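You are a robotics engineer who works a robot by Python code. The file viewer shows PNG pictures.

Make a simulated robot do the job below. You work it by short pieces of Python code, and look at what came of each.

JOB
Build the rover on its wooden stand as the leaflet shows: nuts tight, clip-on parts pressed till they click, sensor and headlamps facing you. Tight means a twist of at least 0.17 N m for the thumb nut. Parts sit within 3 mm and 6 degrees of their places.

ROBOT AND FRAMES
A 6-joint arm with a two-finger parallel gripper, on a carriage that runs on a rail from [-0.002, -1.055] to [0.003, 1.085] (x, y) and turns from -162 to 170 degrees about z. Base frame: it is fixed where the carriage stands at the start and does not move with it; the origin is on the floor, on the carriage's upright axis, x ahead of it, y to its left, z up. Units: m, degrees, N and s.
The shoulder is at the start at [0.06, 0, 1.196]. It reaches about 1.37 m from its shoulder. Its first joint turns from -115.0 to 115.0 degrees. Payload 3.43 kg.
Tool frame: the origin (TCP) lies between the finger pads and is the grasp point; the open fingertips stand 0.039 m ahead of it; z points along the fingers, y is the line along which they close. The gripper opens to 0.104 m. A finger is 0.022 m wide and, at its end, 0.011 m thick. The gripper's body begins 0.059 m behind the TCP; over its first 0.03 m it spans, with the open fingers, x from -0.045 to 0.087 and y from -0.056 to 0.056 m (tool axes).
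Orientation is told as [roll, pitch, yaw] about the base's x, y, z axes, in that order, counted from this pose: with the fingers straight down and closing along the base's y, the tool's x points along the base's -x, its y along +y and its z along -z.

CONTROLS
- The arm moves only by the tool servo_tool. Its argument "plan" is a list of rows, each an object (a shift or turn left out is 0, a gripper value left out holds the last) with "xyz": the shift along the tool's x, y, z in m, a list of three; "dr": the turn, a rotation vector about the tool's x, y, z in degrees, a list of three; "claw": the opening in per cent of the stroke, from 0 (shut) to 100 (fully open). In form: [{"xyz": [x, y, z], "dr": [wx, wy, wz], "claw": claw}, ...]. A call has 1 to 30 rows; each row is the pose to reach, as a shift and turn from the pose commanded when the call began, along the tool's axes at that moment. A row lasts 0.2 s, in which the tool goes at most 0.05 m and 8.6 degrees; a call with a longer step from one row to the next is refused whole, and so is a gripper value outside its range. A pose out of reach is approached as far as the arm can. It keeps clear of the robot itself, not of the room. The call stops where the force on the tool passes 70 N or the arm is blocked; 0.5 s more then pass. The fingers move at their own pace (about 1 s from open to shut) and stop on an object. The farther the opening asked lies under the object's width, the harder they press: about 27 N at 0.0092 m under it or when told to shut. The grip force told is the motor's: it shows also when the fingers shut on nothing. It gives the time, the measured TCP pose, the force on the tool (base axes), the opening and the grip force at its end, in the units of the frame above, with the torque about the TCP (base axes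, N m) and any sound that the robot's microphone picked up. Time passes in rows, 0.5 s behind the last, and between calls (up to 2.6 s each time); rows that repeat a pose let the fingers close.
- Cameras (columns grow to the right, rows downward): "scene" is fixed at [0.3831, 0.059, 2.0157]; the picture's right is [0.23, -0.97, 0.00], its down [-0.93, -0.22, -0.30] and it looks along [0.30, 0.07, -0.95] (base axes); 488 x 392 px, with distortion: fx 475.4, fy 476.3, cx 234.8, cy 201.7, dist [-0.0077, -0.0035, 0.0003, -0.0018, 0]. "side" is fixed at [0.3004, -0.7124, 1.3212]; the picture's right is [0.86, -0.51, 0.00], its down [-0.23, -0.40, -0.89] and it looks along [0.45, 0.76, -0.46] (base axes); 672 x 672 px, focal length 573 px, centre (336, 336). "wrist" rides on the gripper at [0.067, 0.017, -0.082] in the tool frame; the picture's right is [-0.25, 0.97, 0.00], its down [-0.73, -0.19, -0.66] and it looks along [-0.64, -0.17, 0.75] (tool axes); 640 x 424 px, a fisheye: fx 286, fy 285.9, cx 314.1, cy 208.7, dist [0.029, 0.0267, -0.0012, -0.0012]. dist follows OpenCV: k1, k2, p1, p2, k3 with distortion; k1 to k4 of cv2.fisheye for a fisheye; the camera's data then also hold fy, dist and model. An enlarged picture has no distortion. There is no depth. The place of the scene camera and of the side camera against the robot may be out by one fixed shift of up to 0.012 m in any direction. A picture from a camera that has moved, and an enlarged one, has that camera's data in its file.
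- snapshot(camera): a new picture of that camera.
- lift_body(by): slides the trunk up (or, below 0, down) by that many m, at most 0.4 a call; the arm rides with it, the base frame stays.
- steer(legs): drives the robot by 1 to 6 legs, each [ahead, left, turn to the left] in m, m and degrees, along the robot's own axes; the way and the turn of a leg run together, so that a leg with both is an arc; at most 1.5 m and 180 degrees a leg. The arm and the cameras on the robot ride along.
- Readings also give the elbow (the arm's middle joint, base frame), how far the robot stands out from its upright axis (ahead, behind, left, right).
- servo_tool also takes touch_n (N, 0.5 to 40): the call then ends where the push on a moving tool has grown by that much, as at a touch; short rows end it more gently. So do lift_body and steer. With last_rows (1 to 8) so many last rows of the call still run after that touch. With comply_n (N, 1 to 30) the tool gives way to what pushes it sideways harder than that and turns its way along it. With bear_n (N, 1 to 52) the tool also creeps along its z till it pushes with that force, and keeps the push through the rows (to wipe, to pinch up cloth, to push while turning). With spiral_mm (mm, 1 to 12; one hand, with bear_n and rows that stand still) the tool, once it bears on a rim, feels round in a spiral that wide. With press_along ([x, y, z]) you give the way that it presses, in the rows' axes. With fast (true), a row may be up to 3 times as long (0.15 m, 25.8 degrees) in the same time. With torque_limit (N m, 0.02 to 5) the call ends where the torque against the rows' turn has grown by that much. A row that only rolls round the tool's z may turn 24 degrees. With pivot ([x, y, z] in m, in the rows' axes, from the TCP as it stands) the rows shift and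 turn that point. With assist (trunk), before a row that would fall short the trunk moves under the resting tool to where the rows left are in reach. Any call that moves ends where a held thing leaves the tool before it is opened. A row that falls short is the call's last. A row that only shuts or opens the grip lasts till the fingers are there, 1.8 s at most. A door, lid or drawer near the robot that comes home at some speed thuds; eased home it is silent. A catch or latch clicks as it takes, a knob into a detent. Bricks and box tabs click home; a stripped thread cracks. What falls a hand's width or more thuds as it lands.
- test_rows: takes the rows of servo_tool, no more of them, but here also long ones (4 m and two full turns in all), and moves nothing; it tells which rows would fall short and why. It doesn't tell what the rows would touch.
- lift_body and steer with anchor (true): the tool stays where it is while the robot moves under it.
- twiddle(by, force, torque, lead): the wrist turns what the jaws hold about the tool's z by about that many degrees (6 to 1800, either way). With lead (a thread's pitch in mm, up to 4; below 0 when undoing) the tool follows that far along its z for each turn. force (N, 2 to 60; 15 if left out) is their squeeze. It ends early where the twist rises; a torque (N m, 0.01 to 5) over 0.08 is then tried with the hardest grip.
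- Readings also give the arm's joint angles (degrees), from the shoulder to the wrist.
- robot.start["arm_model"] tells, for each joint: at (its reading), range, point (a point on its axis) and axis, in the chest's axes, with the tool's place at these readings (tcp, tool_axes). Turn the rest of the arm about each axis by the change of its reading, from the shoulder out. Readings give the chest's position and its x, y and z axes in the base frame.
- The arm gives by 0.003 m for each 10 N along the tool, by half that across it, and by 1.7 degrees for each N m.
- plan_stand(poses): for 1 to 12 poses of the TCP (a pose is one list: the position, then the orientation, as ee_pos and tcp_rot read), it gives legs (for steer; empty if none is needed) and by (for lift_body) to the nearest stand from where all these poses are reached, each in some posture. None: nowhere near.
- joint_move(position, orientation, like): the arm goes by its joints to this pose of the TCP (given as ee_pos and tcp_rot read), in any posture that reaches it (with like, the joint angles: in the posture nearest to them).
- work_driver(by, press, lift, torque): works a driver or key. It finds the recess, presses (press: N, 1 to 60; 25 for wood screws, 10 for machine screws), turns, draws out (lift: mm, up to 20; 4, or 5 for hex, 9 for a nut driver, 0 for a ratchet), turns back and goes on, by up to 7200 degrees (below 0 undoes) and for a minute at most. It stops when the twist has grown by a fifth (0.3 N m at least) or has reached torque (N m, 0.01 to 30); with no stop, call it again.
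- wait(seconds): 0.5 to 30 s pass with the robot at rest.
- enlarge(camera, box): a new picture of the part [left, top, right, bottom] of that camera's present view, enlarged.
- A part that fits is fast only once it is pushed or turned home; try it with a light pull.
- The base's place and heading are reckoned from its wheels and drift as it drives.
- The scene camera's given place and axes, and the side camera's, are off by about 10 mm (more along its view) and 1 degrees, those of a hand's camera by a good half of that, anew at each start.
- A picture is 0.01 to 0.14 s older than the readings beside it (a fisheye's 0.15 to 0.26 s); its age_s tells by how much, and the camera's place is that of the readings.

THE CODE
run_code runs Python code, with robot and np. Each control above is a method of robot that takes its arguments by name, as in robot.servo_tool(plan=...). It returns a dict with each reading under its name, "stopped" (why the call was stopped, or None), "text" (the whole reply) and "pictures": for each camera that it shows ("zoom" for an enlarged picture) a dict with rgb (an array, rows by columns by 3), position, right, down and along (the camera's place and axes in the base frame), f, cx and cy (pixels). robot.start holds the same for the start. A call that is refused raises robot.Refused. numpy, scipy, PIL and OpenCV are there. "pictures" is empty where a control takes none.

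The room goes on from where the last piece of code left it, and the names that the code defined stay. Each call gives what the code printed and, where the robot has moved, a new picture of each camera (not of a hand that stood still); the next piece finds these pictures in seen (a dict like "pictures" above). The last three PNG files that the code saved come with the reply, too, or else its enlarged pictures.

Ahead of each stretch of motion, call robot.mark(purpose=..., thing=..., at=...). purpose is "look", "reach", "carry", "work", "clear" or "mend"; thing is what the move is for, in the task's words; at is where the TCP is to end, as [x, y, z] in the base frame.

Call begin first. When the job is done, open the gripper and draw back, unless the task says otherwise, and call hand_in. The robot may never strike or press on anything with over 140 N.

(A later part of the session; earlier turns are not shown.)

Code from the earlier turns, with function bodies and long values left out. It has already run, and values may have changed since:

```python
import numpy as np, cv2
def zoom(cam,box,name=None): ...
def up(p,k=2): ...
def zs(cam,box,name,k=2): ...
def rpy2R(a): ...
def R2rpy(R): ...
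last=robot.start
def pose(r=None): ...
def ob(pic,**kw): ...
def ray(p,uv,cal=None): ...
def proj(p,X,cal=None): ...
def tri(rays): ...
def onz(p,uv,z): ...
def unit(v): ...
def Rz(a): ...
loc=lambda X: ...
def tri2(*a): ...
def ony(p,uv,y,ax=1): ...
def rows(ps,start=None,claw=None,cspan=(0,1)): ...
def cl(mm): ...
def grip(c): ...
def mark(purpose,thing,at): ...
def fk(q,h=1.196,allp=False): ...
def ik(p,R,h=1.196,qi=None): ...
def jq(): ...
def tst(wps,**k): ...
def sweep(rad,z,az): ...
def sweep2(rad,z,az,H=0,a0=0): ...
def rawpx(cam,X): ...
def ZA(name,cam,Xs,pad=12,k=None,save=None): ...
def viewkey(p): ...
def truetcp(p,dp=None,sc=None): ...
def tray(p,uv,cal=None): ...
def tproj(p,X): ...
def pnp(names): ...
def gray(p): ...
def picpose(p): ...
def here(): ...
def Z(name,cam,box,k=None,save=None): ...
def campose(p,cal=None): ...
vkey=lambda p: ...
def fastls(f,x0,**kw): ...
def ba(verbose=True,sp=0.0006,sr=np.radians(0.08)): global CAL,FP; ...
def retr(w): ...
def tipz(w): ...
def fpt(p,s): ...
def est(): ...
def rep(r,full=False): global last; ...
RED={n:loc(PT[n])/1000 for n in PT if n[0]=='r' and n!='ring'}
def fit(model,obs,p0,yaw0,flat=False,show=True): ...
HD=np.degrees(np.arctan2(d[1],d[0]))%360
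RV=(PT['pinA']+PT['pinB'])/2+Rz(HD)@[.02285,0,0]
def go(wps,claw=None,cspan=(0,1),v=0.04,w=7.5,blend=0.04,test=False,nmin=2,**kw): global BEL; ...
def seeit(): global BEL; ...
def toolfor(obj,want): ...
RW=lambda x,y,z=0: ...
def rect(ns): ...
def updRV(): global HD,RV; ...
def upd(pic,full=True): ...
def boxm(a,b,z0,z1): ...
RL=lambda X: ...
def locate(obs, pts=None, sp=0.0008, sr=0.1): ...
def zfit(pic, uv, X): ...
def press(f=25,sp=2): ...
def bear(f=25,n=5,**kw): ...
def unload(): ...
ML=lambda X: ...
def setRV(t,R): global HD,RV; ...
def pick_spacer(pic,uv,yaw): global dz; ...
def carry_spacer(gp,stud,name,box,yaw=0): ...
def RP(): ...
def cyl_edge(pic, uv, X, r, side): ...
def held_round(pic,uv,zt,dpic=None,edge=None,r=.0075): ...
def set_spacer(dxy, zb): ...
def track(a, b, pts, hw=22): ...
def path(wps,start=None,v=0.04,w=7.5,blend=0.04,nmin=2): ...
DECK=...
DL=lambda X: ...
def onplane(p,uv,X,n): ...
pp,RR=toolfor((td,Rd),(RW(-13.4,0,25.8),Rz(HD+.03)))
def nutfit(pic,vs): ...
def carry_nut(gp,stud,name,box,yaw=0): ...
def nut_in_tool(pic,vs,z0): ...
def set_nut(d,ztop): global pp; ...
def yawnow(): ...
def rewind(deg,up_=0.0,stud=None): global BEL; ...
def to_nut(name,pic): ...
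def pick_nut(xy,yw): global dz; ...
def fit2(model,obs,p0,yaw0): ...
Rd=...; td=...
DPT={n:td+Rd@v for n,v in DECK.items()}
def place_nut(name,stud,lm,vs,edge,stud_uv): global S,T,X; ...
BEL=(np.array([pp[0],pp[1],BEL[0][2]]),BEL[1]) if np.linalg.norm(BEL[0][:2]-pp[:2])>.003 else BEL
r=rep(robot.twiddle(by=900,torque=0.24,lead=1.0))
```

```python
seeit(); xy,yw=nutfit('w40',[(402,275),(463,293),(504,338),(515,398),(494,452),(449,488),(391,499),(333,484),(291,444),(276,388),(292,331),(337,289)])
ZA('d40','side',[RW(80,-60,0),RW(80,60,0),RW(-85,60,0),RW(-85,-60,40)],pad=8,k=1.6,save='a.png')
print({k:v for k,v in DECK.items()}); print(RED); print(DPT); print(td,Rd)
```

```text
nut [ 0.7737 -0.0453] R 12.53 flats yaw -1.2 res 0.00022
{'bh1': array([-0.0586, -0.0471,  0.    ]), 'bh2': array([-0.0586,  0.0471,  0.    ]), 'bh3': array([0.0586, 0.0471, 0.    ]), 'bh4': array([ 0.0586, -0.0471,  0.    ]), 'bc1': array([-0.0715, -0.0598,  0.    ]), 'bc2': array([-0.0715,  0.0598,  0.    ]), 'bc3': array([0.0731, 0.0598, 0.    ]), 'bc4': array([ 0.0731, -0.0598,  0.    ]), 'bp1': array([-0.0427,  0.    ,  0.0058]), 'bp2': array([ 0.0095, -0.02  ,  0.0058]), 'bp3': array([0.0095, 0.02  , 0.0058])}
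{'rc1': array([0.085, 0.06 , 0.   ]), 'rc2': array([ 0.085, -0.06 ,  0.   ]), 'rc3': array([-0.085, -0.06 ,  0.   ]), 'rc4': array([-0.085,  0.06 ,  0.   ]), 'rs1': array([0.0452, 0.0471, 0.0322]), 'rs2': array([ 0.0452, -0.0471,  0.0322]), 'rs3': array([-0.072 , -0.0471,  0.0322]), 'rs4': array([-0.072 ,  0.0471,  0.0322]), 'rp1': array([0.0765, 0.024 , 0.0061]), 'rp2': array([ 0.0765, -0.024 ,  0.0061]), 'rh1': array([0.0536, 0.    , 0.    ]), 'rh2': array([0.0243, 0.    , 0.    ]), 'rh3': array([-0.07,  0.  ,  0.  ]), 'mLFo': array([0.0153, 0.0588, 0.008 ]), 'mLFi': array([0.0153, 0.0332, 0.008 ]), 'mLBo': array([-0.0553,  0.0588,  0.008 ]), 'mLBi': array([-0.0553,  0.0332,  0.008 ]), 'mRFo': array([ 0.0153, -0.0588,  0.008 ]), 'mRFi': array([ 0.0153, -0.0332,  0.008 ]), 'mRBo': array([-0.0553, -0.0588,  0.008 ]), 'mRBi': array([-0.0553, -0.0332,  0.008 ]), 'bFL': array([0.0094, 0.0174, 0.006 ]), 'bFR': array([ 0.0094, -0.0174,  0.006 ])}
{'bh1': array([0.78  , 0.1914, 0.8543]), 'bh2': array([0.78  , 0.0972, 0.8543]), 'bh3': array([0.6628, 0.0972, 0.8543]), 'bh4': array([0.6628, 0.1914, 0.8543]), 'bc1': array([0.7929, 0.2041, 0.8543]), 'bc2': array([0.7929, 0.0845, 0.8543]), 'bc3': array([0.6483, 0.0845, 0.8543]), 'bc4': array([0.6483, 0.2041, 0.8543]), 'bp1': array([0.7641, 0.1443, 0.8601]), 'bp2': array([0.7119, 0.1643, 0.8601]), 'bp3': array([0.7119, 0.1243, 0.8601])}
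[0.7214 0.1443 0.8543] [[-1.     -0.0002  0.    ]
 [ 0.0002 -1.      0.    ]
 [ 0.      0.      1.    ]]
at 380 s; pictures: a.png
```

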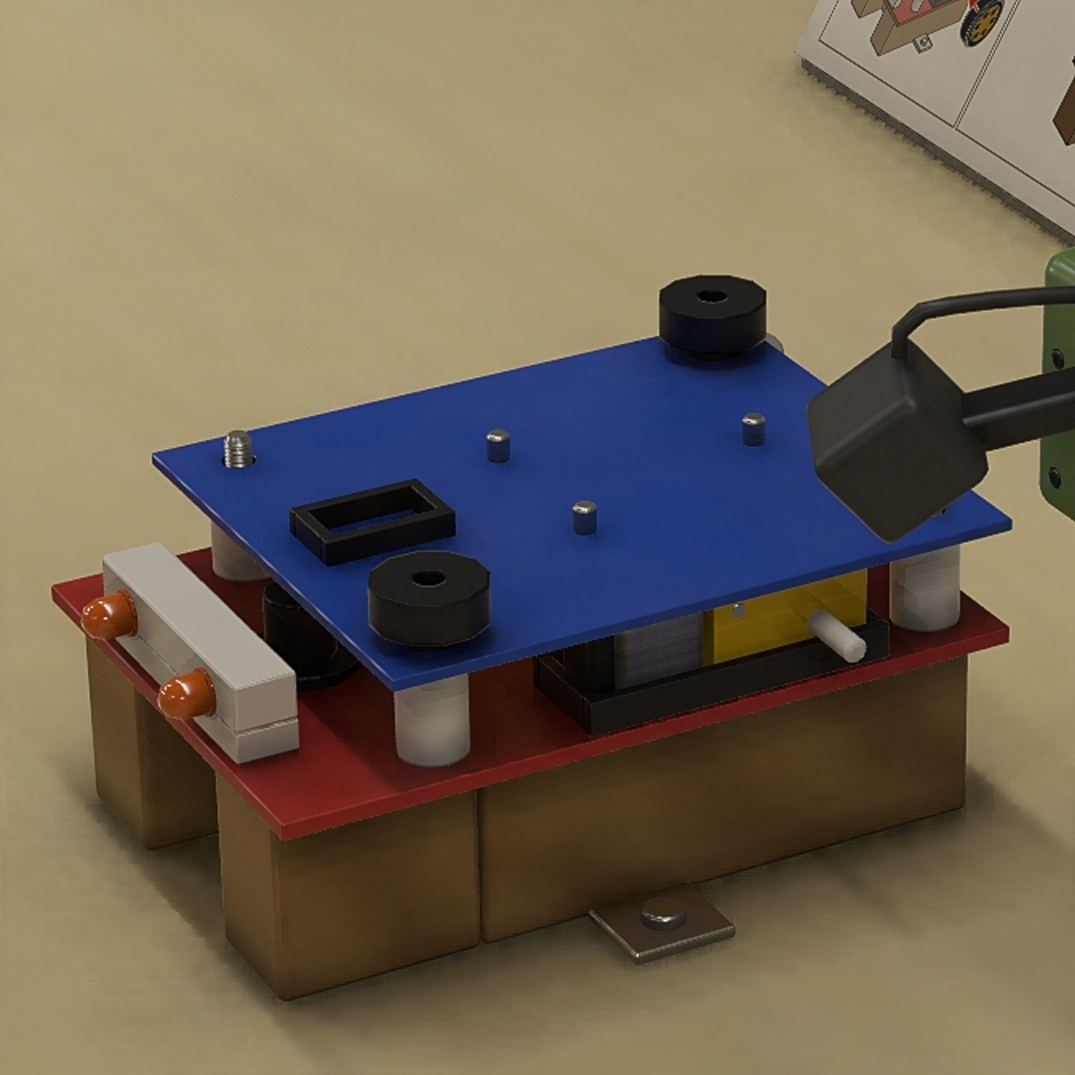

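```python
t,R=fit2(RED,{'d40':{'rc1':(282,826),'rc2':(51,586),'rc4':(1009,628),'rs2':(237,433)}},RV,HD); print(RV,HD); setRV(t,R)
td,Rd=fit2(DECK,{'d40':{'bc3':(394,681),'bc4':(152,453),'bc2':(1012,518),'bp1':(754,417),'bp2':(498,434),'bp3':(585,506)}},td,180)
DPT={n:td+Rd@v for n,v in DECK.items()}
gp=pick_nut(xy,yw); carry_nut(gp,'rs4','41',[230,0,510,260])
```

```text
fit2 [  0.7084   0.1436 180.0969] rms 0.6 []
[0.7076 0.144  0.8285] 179.71576795085187
fit2 [  0.7221   0.1439 180.2873] rms 0.6 []
t 381.0 p [0.7736, -0.0475, 0.8112] [0.1, 0.2, -1.3] F [0.5, 0.5, 0.5] T [0.01, 0.0, 0.01] w 0.0386 0.0 q6 -2.1 
t 381.5 p [0.7735, -0.0474, 0.8111] [0.1, 0.2, -1.3] F [0.6, 1.2, 0.4] T [-0.03, 0.0, 0.0] w 0.0248 27.0 q6 -2.0 ['mean force: [0.0, 0.35, 0.34]']
t 383.9 p [0.781, 0.0969, 0.8971] [0.2, 0.2, -0.4] F [0.3, -0.1, 0.1] T [0.02, -0.03, -0.03] w 0.0248 26.9 q6 7.5
at 384 s; pictures: scene, wrist, side, a.png, b.png
```

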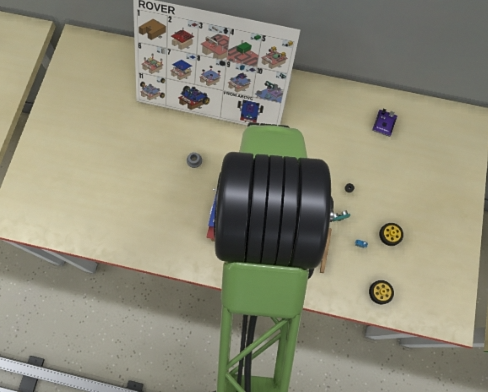

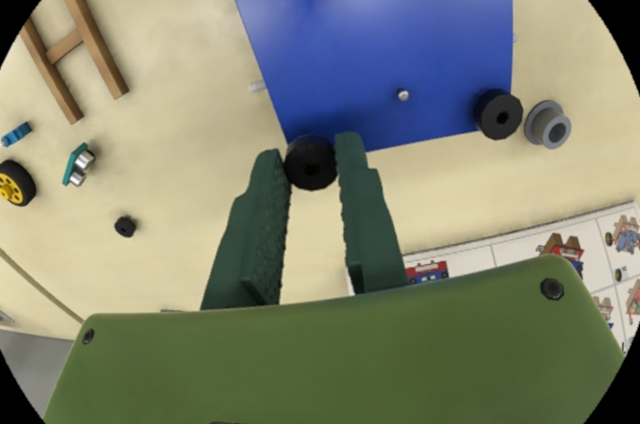

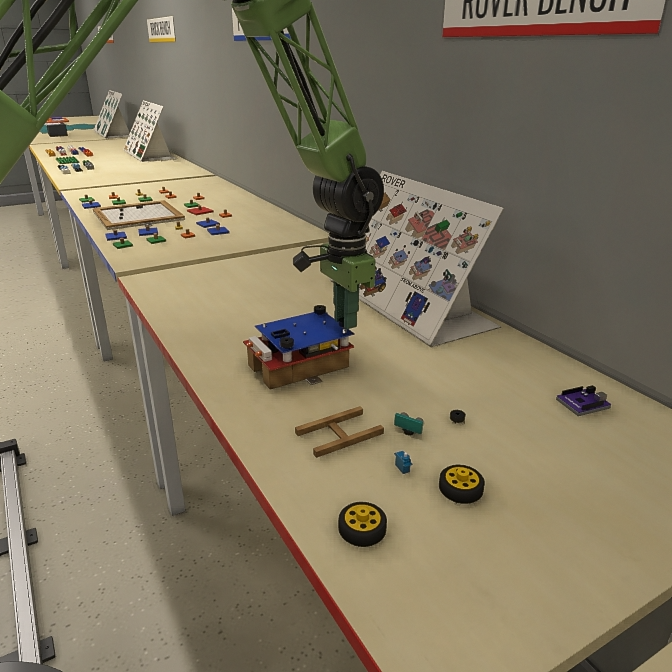

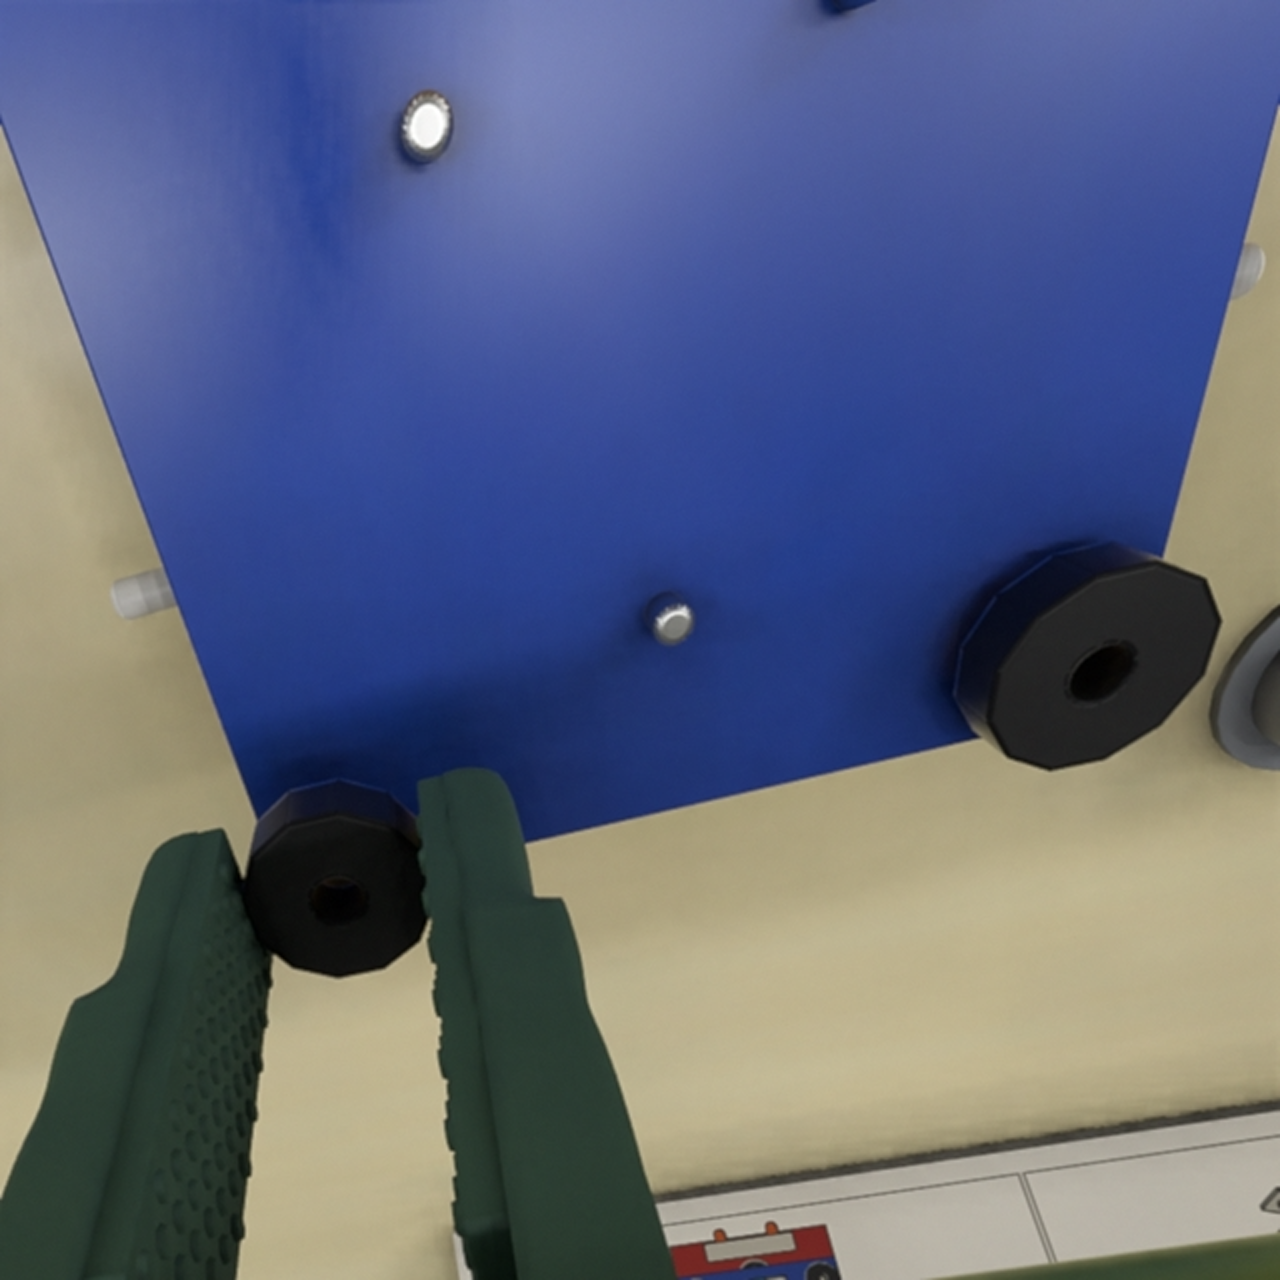

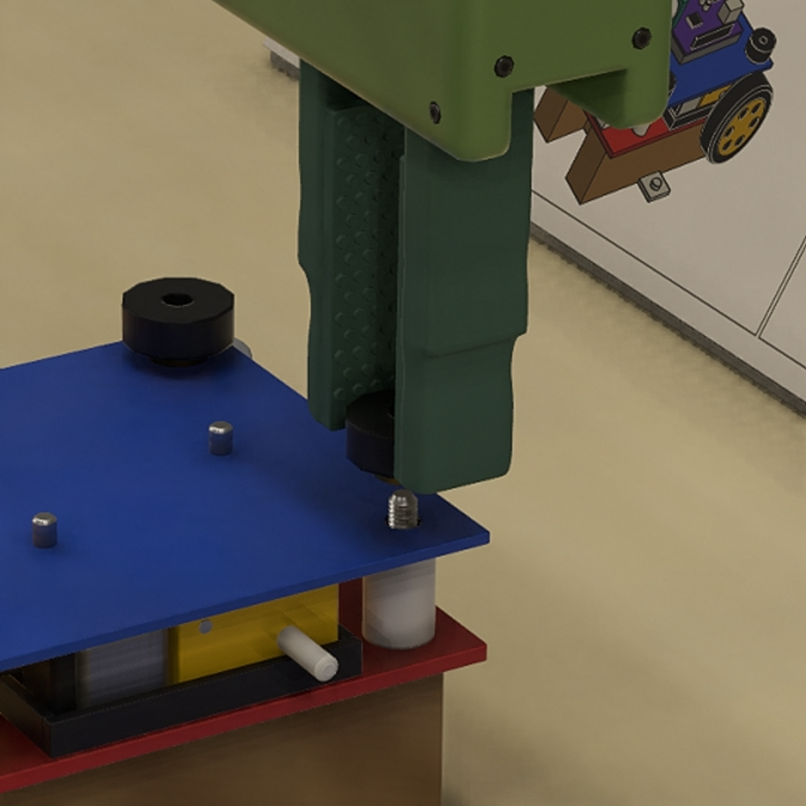

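```python
place_nut('41','rs4',{'bp1':(673,625),'bp3':(428,125)},[(338,811),(386,823),(420,938),(385,967),(339,977),(293,966),(258,934),(256,848),(292,821)],(346,436),(402,505))
```

```text
dp [-0.07 -0.03 -0.11 -0.   -0.    0.04] []
nut in tool [ 0.95  0.22 17.49] 15.6 4.3
[-72.38  46.78  50.81] [  0.38   0.32 -18.61]
0.5129843172073378 0.0006893970503488669
t 385.7 p [0.7801, 0.0959, 0.8887] [0.2, 0.1, -0.4] F [-0.5, -0.4, 0.0] T [0.02, 0.01, -0.01] w 0.0248 27.0 q6 7.4 ["stopped in row 6: the force on the tool changed by as much as was asked; the commanded pose now lies on the row's line, as far along as the tool got"]
over the seat [-0.1337  0.2719  4.2634]
at 386 s; pictures: scene, wrist, side
```

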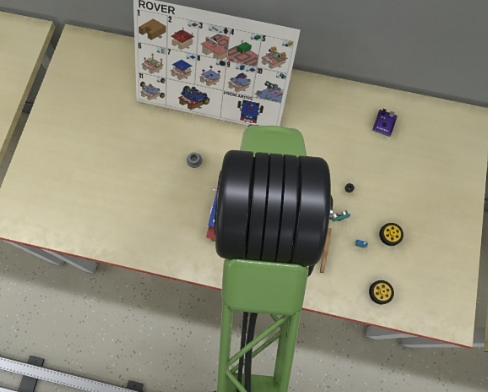

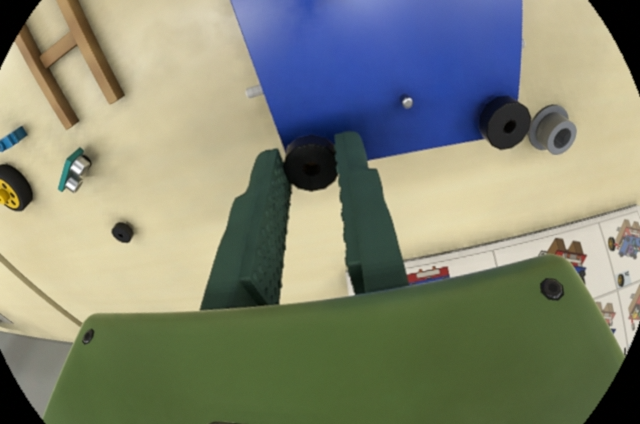

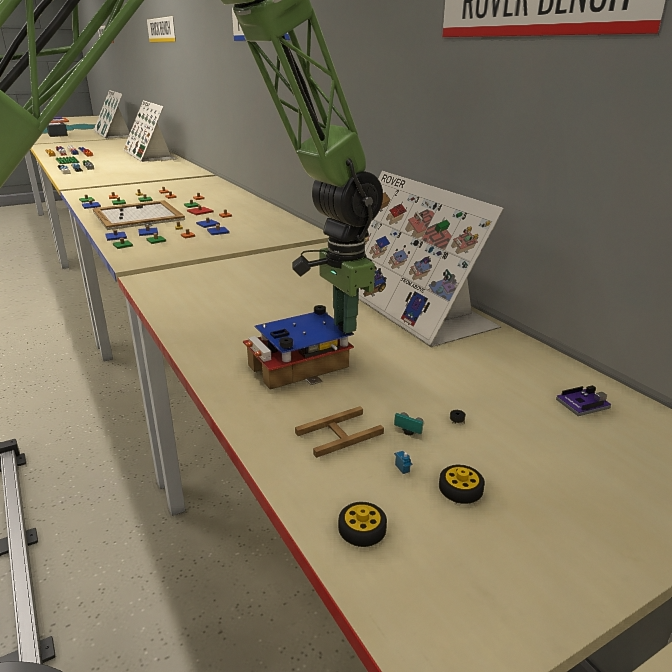

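```python
ZA('d42','side',[RW(-72,47,20),RW(-72,47,45)],pad=18,k=1.2,save='a.png')
for z in (25.8,32.2,39.2,43): print(z,proj('d42',RW(-72,47.1,z)))
```

```text
25.8 [400.9281 458.2922]
32.2 [401.7221 405.3549]
39.2 [402.5956 347.1201]
43 [403.0719 315.3595]
at 386 s; pictures: a.png
```

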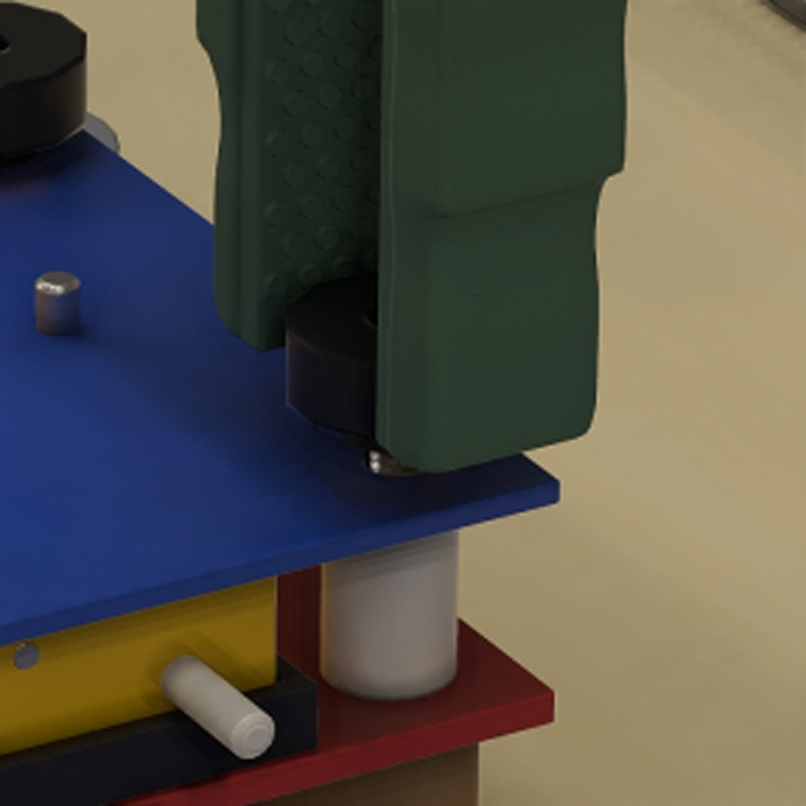

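```python
def tighten():
    global BEL
    mark('work','thumb nut',pp)
    r=rep(robot.twiddle(by=1800,torque=0.24,lead=1.0)); print(r['stopped']); seeit()
    if r['stopped'] is None:
        BEL=(np.array([pp[0],pp[1],BEL[0][2]]),BEL[1])
        q6=r['joint angles'][-1] if 'joint angles' in r else None
        print('q6',q6)
        if q6 is None or q6>60: rewind(180,.002)
        r=rep(robot.twiddle(by=900,torque=0.24,lead=1.0)); print(r['stopped']); seeit()
    return r
print([k for k in last.keys()])
r=tighten()
ZA('n3t','side',[RW(-72,47,20),RW(-72,47,45)],pad=30,k=1.2,save='a.png')
for z in (39.2,43): print(z,proj('n3t',RW(-72,47.1,z)))
```

```text
['stopped', 'text', 'time_s', 'ee_pos', 'tcp_rot', 'contact_force', 'torque', 'grip_width', 'grasp_force', 'joint angles', 'elbow', "joints allow a turn about the tool's z of", 'trunk travel left (down, up)', 'robot x, y, heading', 'stands out', 'chest position', 'chest axes', 'stopped in row 6', 'pictures']
t 452.3 p [0.7805, 0.0953, 0.8848] [0.2, -0.6, -140.9] F [0.8, -0.6, 0.3] T [0.06, 0.01, 0.01] w 0.0379 0.1 q6 149.6 ['mean force: [-0.24, 0.22, -0.09]', 'fingers rolled: 1220.0', 'strokes: 8']
None
q6 149.6
t 455.1 p [0.7795, 0.0958, 0.8865] [0.1, 0.1, 39.4] F [0.4, -0.6, -0.3] T [-0.02, -0.01, 0.02] w 0.0379 0.0 q6 -31.9 
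t 479.7 p [0.7804, 0.0958, 0.8846] [0.0, -0.2, -1.5] F [-0.3, 0.7, -0.3] T [-0.02, 0.01, 0.0] w 0.0373 0.1 q6 9.0 ['mean force: [0.38, 0.26, -0.02]', 'fingers rolled: 250.0', 'strokes: 4']
the twist at the wrist rose to the torque asked for
39.2 [402.7983 365.772 ]
43 [403.1159 344.598 ]
at 480 s; pictures: scene, wrist, side, a.png
```

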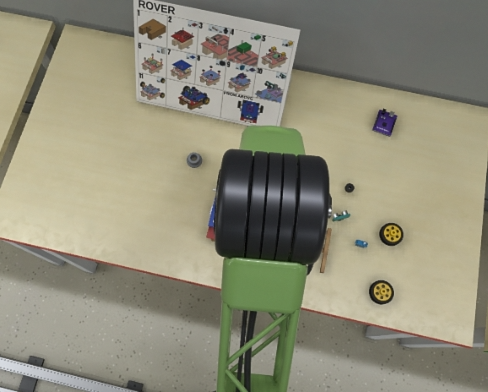

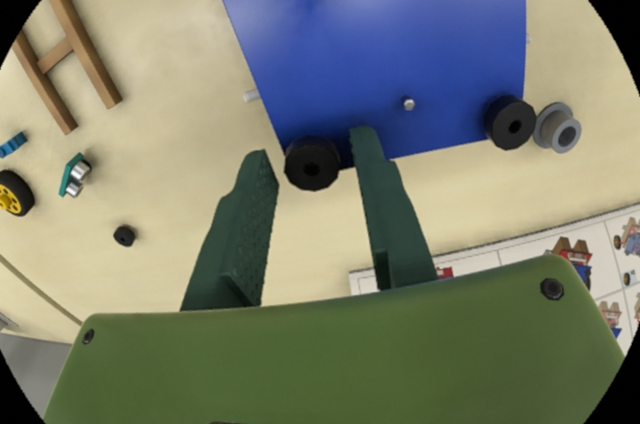

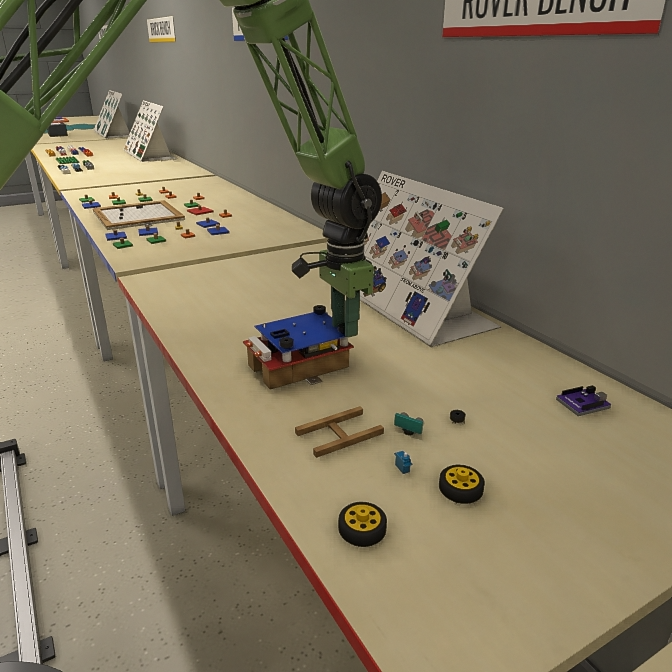

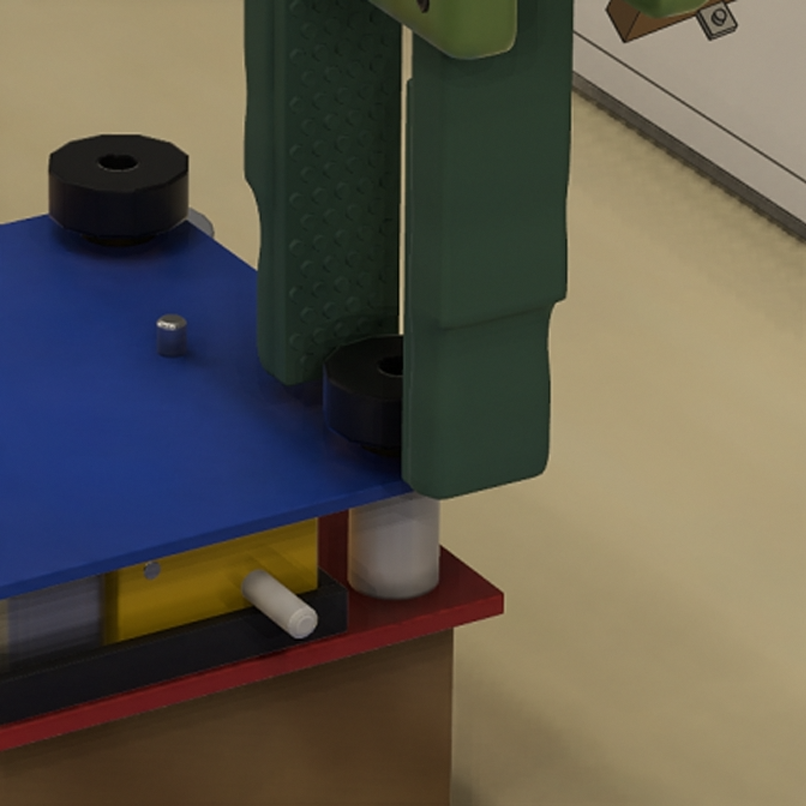

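```python
to_nut('nut1','w43')
ZA('d43','side',[RW(80,-60,0),RW(80,60,0),RW(-85,60,0),RW(-85,-60,40)],pad=8,k=1.6,save='b.png')
```

```text
t 482.4 p [0.8497, -0.141, 0.8421] [-0.1, -0.1, 0.3] F [0.4, 1.0, 0.7] T [0.0, 0.02, 0.04] w 0.0373 0.0 q6 -10.3
at 482 s; pictures: scene, wrist, side, a.png, b.png
```

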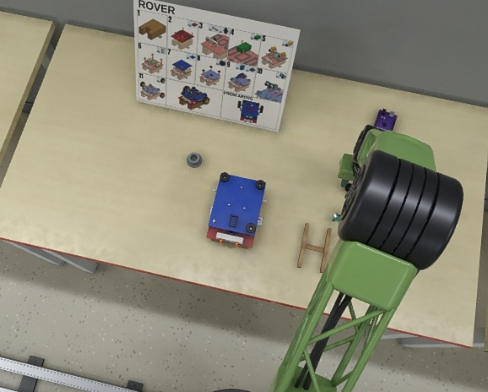

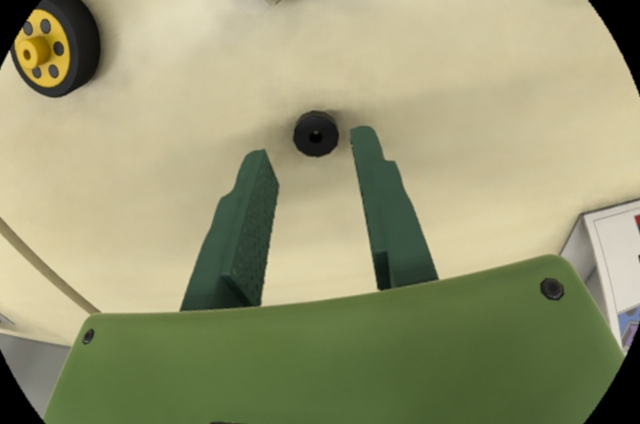

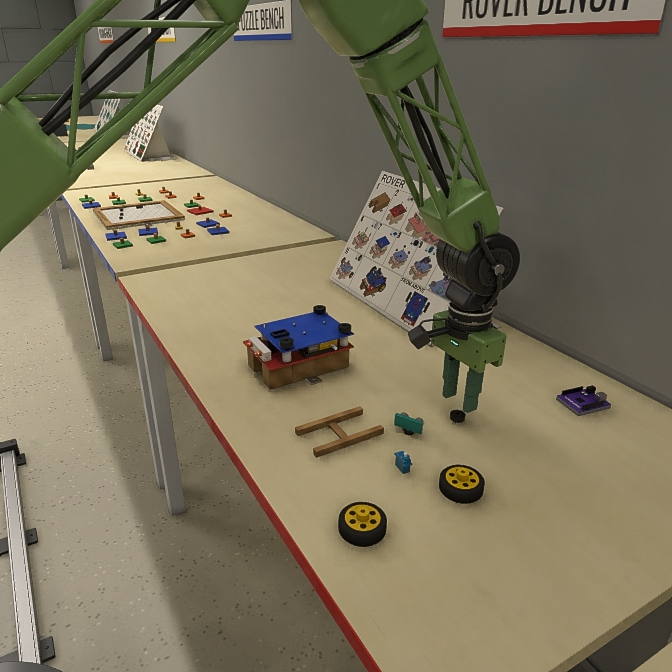

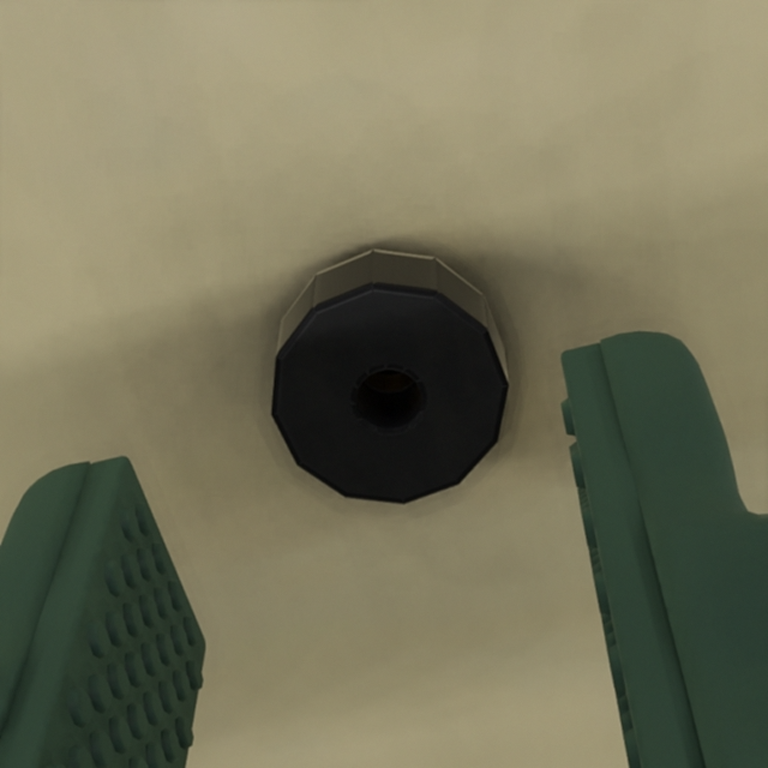

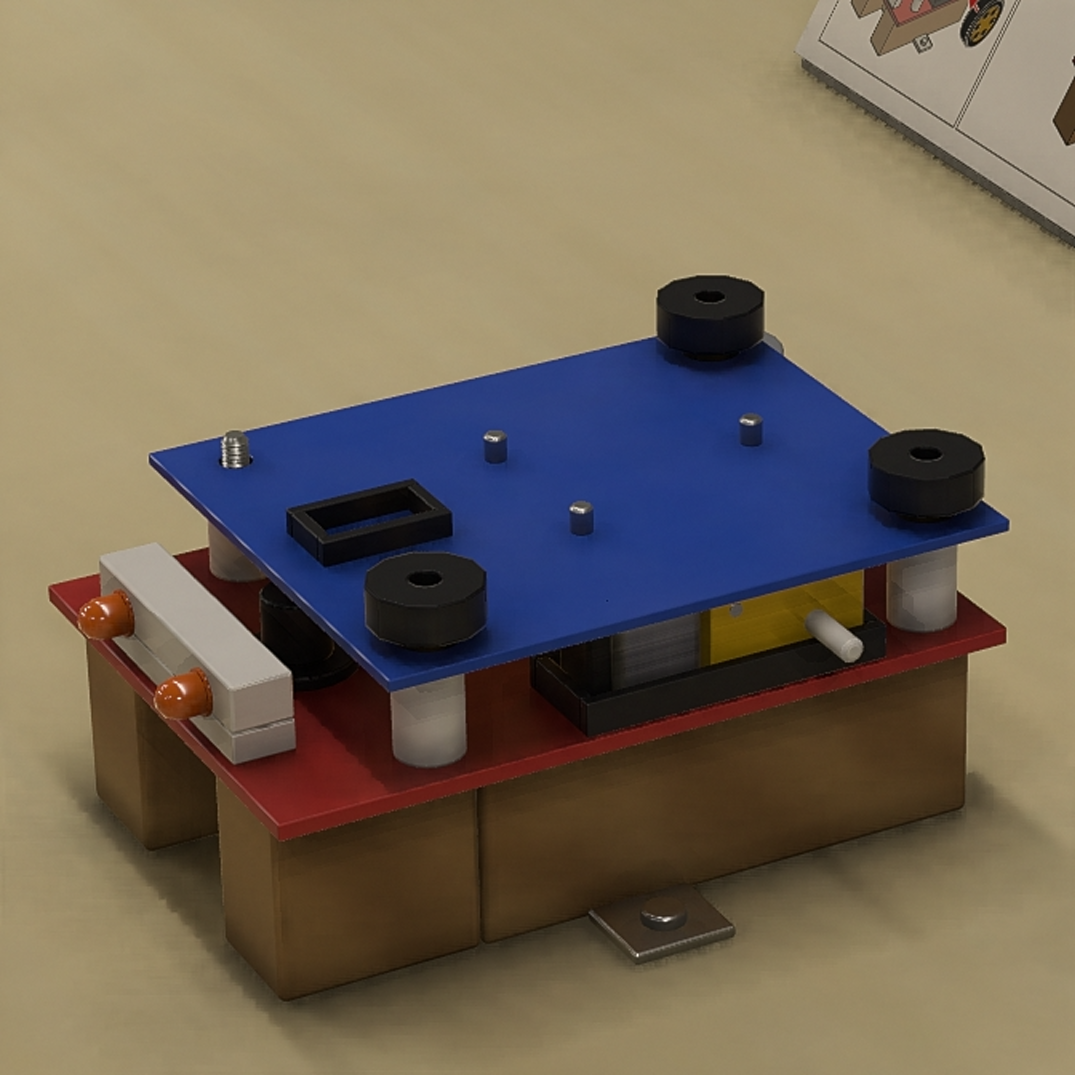

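```python
seeit(); xy,yw=nutfit('w43',[(375,283),(440,291),(488,329),(508,384),(499,440),(461,484),(404,503),(344,496),(297,465),(272,413),(277,356),(314,307)])
Z('w43w','wrist',[0,0,130,120],k=1.2,save='c.png')
t,R=fit2(RED,{'d43':{'rc1':(278,827),'rc2':(48,587),'rc4':(1006,628),'rs2':(234,434)}},RV,HD); setRV(t,R)
td,Rd=fit2(DECK,{'d43':{'bc3':(390,682),'bc4':(149,454),'bc2':(1009,519),'bp1':(751,418),'bp2':(495,435),'bp3':(581,507)}},td,180)
DPT={n:td+Rd@v for n,v in DECK.items()}
print(zfit('d43',(926,453),RW(-72,47.1,39)),zfit('d43',(424,579),RW(45.2,47.1,39)),zfit('d43',(710,297),RW(-72,-47.1,39)))
gp=pick_nut(xy,yw); carry_nut(gp,'rs2','44',[100,40,380,300])
```

```text
nut [ 0.85   -0.1387] R 12.36 flats yaw 8.2 res 0.00018
fit2 [  0.7077   0.1436 180.0954] rms 0.7 []
fit2 [  0.7213   0.1438 180.2292] rms 0.6 []
(array([0.7798, 0.0966, 0.8679]), np.float64(7.4691361328902e-05)) (array([0.6625, 0.0965, 0.8677]), np.float64(4.376860844803901e-05)) (array([0.7797, 0.1908, 0.8676]), np.float64(9.867641838627924e-05))
t 483.8 p [0.8502, -0.1401, 0.8112] [0.3, 0.0, 8.1] F [-0.2, 0.6, -0.1] T [0.01, 0.0, 0.01] w 0.0373 0.1 q6 -18.7 
t 484.5 p [0.8501, -0.14, 0.8113] [0.3, 0.0, 8.1] F [0.4, 0.2, -0.4] T [0.0, -0.03, 0.04] w 0.0238 26.6 q6 -18.7 ['mean force: [0.13, -0.23, -0.29]']
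t 488.1 p [0.6641, 0.1905, 0.9012] [0.0, 0.3, 0.0] F [0.8, 0.2, 0.4] T [0.02, -0.01, 0.0] w 0.0238 26.8 q6 17.3
at 488 s; pictures: scene, wrist, side, c.png, a.png, b.png
```

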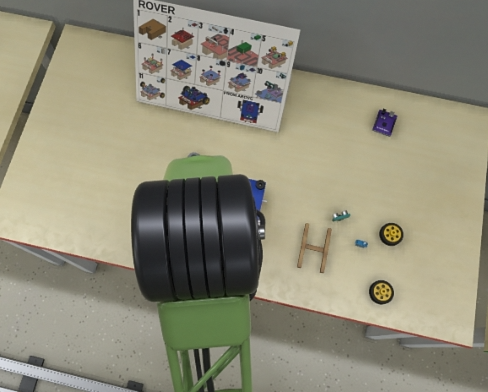

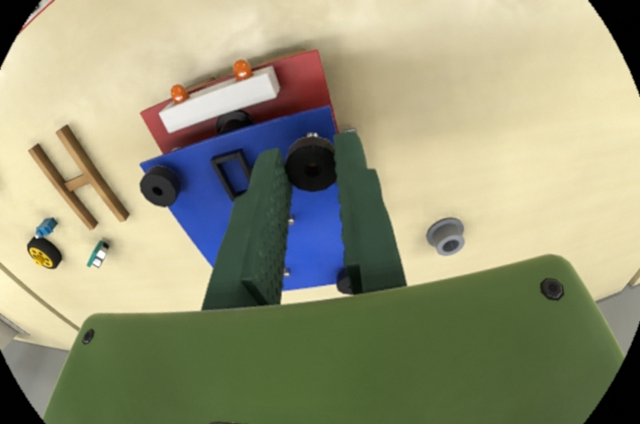

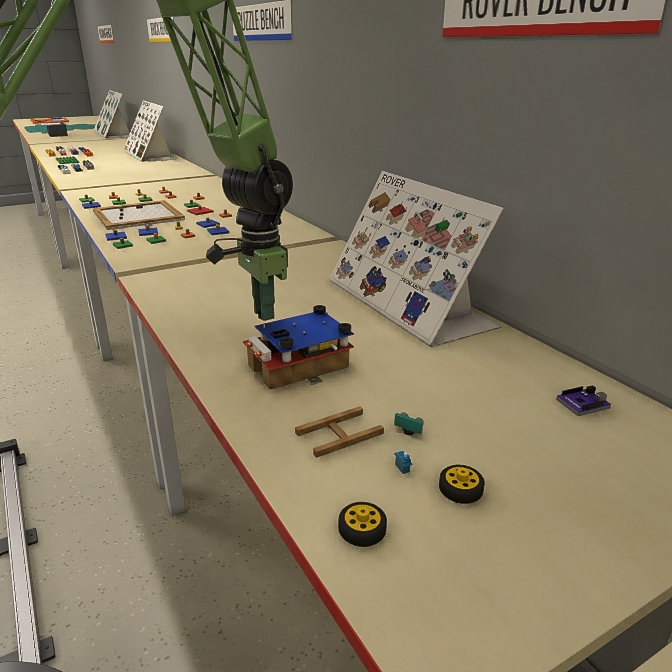

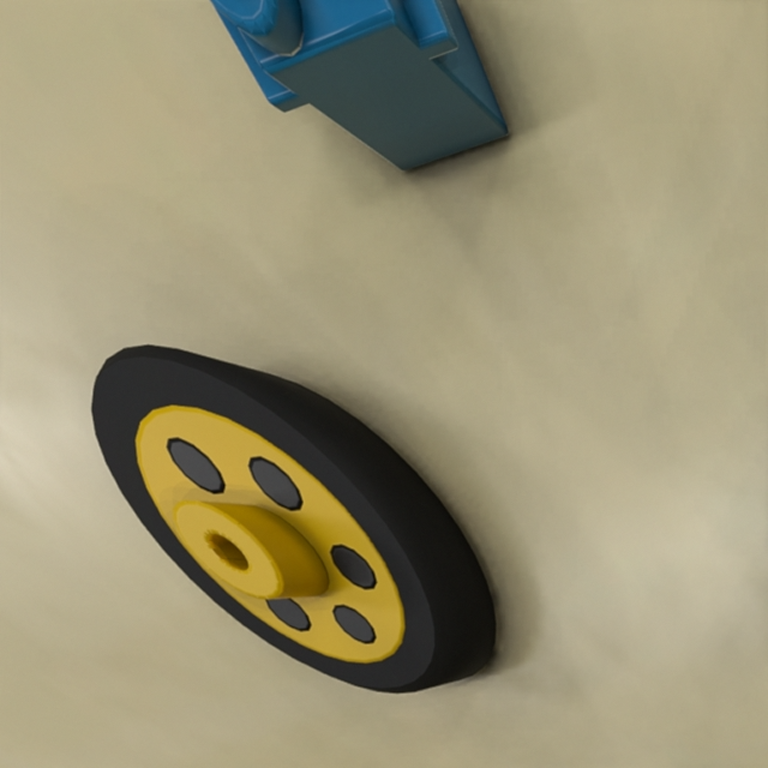

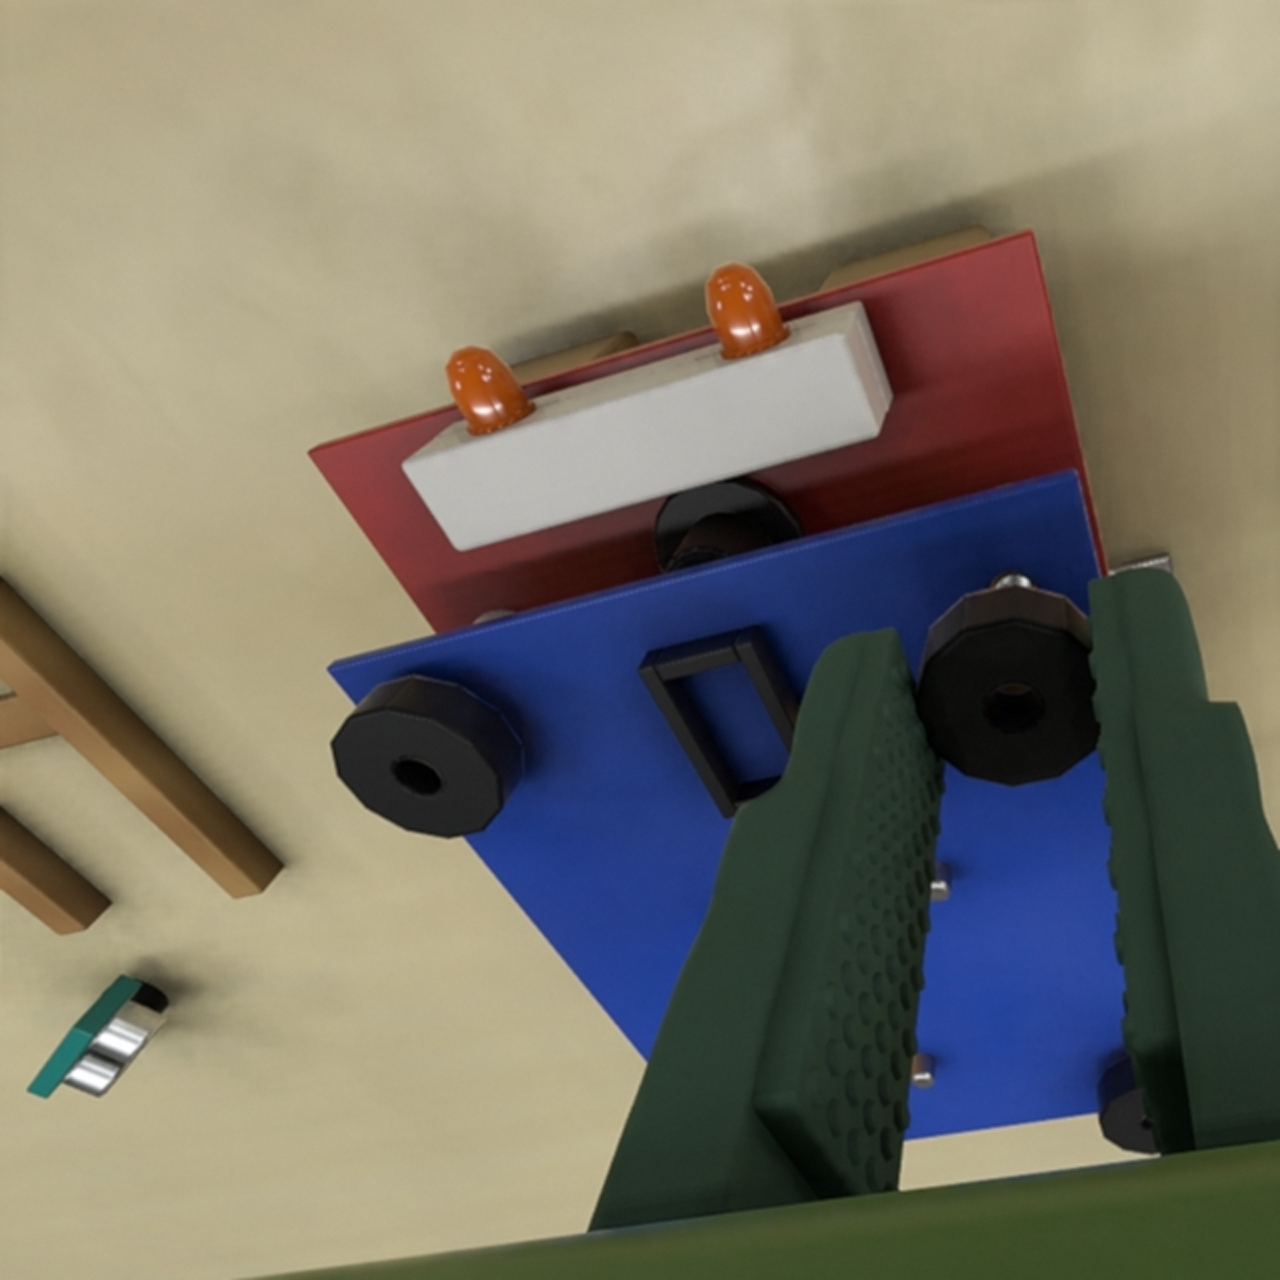

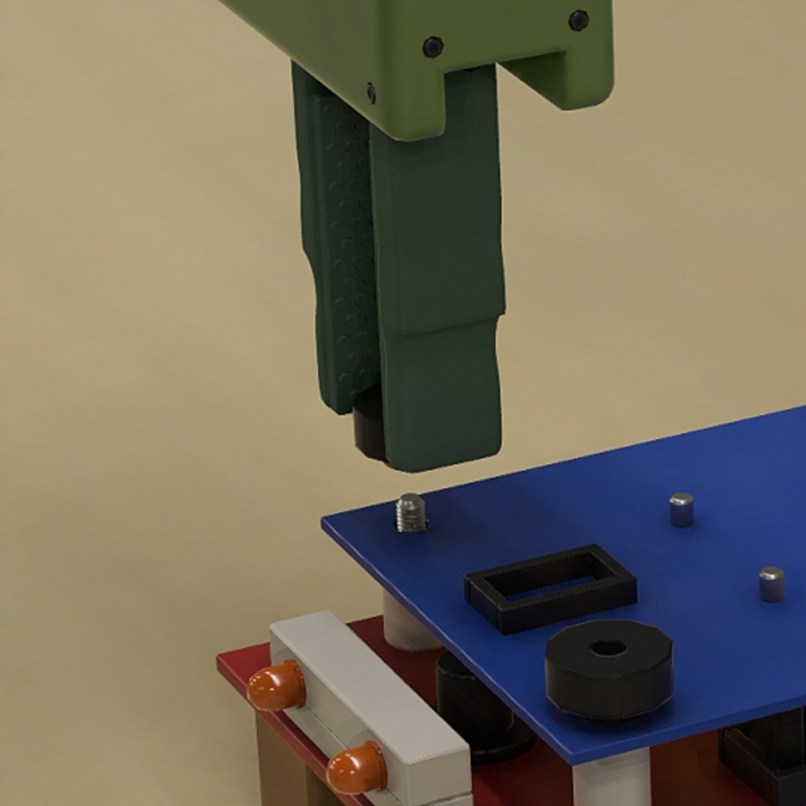

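```python
print(BEL[0],est()[0])
place_nut('44','rs2',{'rc1':(309,454),'rc2':(1033,233),'bc3':(328,671),'bc4':(1077,474),'bp1':(924,1078),'bp2':(940,891)},[(1012,618),(1060,630),(1094,746),(1060,776),(1014,786),(967,775),(932,742),(931,656),(966,628)],(353,425),(411,508))
ZA('d45','side',[RW(45,-47,20),RW(45,-47,45)],pad=18,k=1.2,save='a.png')
for z in (25.8,32.2,39.2,43): print(z,proj('d45',RW(45.2,-47.1,z)))
```

```text
[0.6636 0.1909 0.8996] [0.6644 0.1911 0.9011]
dp [-1.64 -0.39  0.8   0.02  0.02 -0.05] []
nut in tool [-0.76  0.11 18.85] 15.5 5.3
[ 44.15 -47.2   54.52] [  1.05   0.1  -22.32]
0.7468907527665593 0.35006844320187075
t 489.8 p [0.6627, 0.1894, 0.8904] [0.1, 0.3, 0.0] F [0.2, 1.1, 0.0] T [0.01, -0.01, -0.02] w 0.0234 27.2 q6 17.2 ["stopped in row 6: the force on the tool changed by as much as was asked; the commanded pose now lies on the row's line, as far along as the tool got"]
over the seat [1.6746 0.3714 4.0592]
25.8 [400.092 464.969]
32.2 [397.2143 412.7143]
39.2 [394.0488 355.2364]
43 [392.3226 323.8912]
at 490 s; pictures: scene, wrist, side, a.png
```

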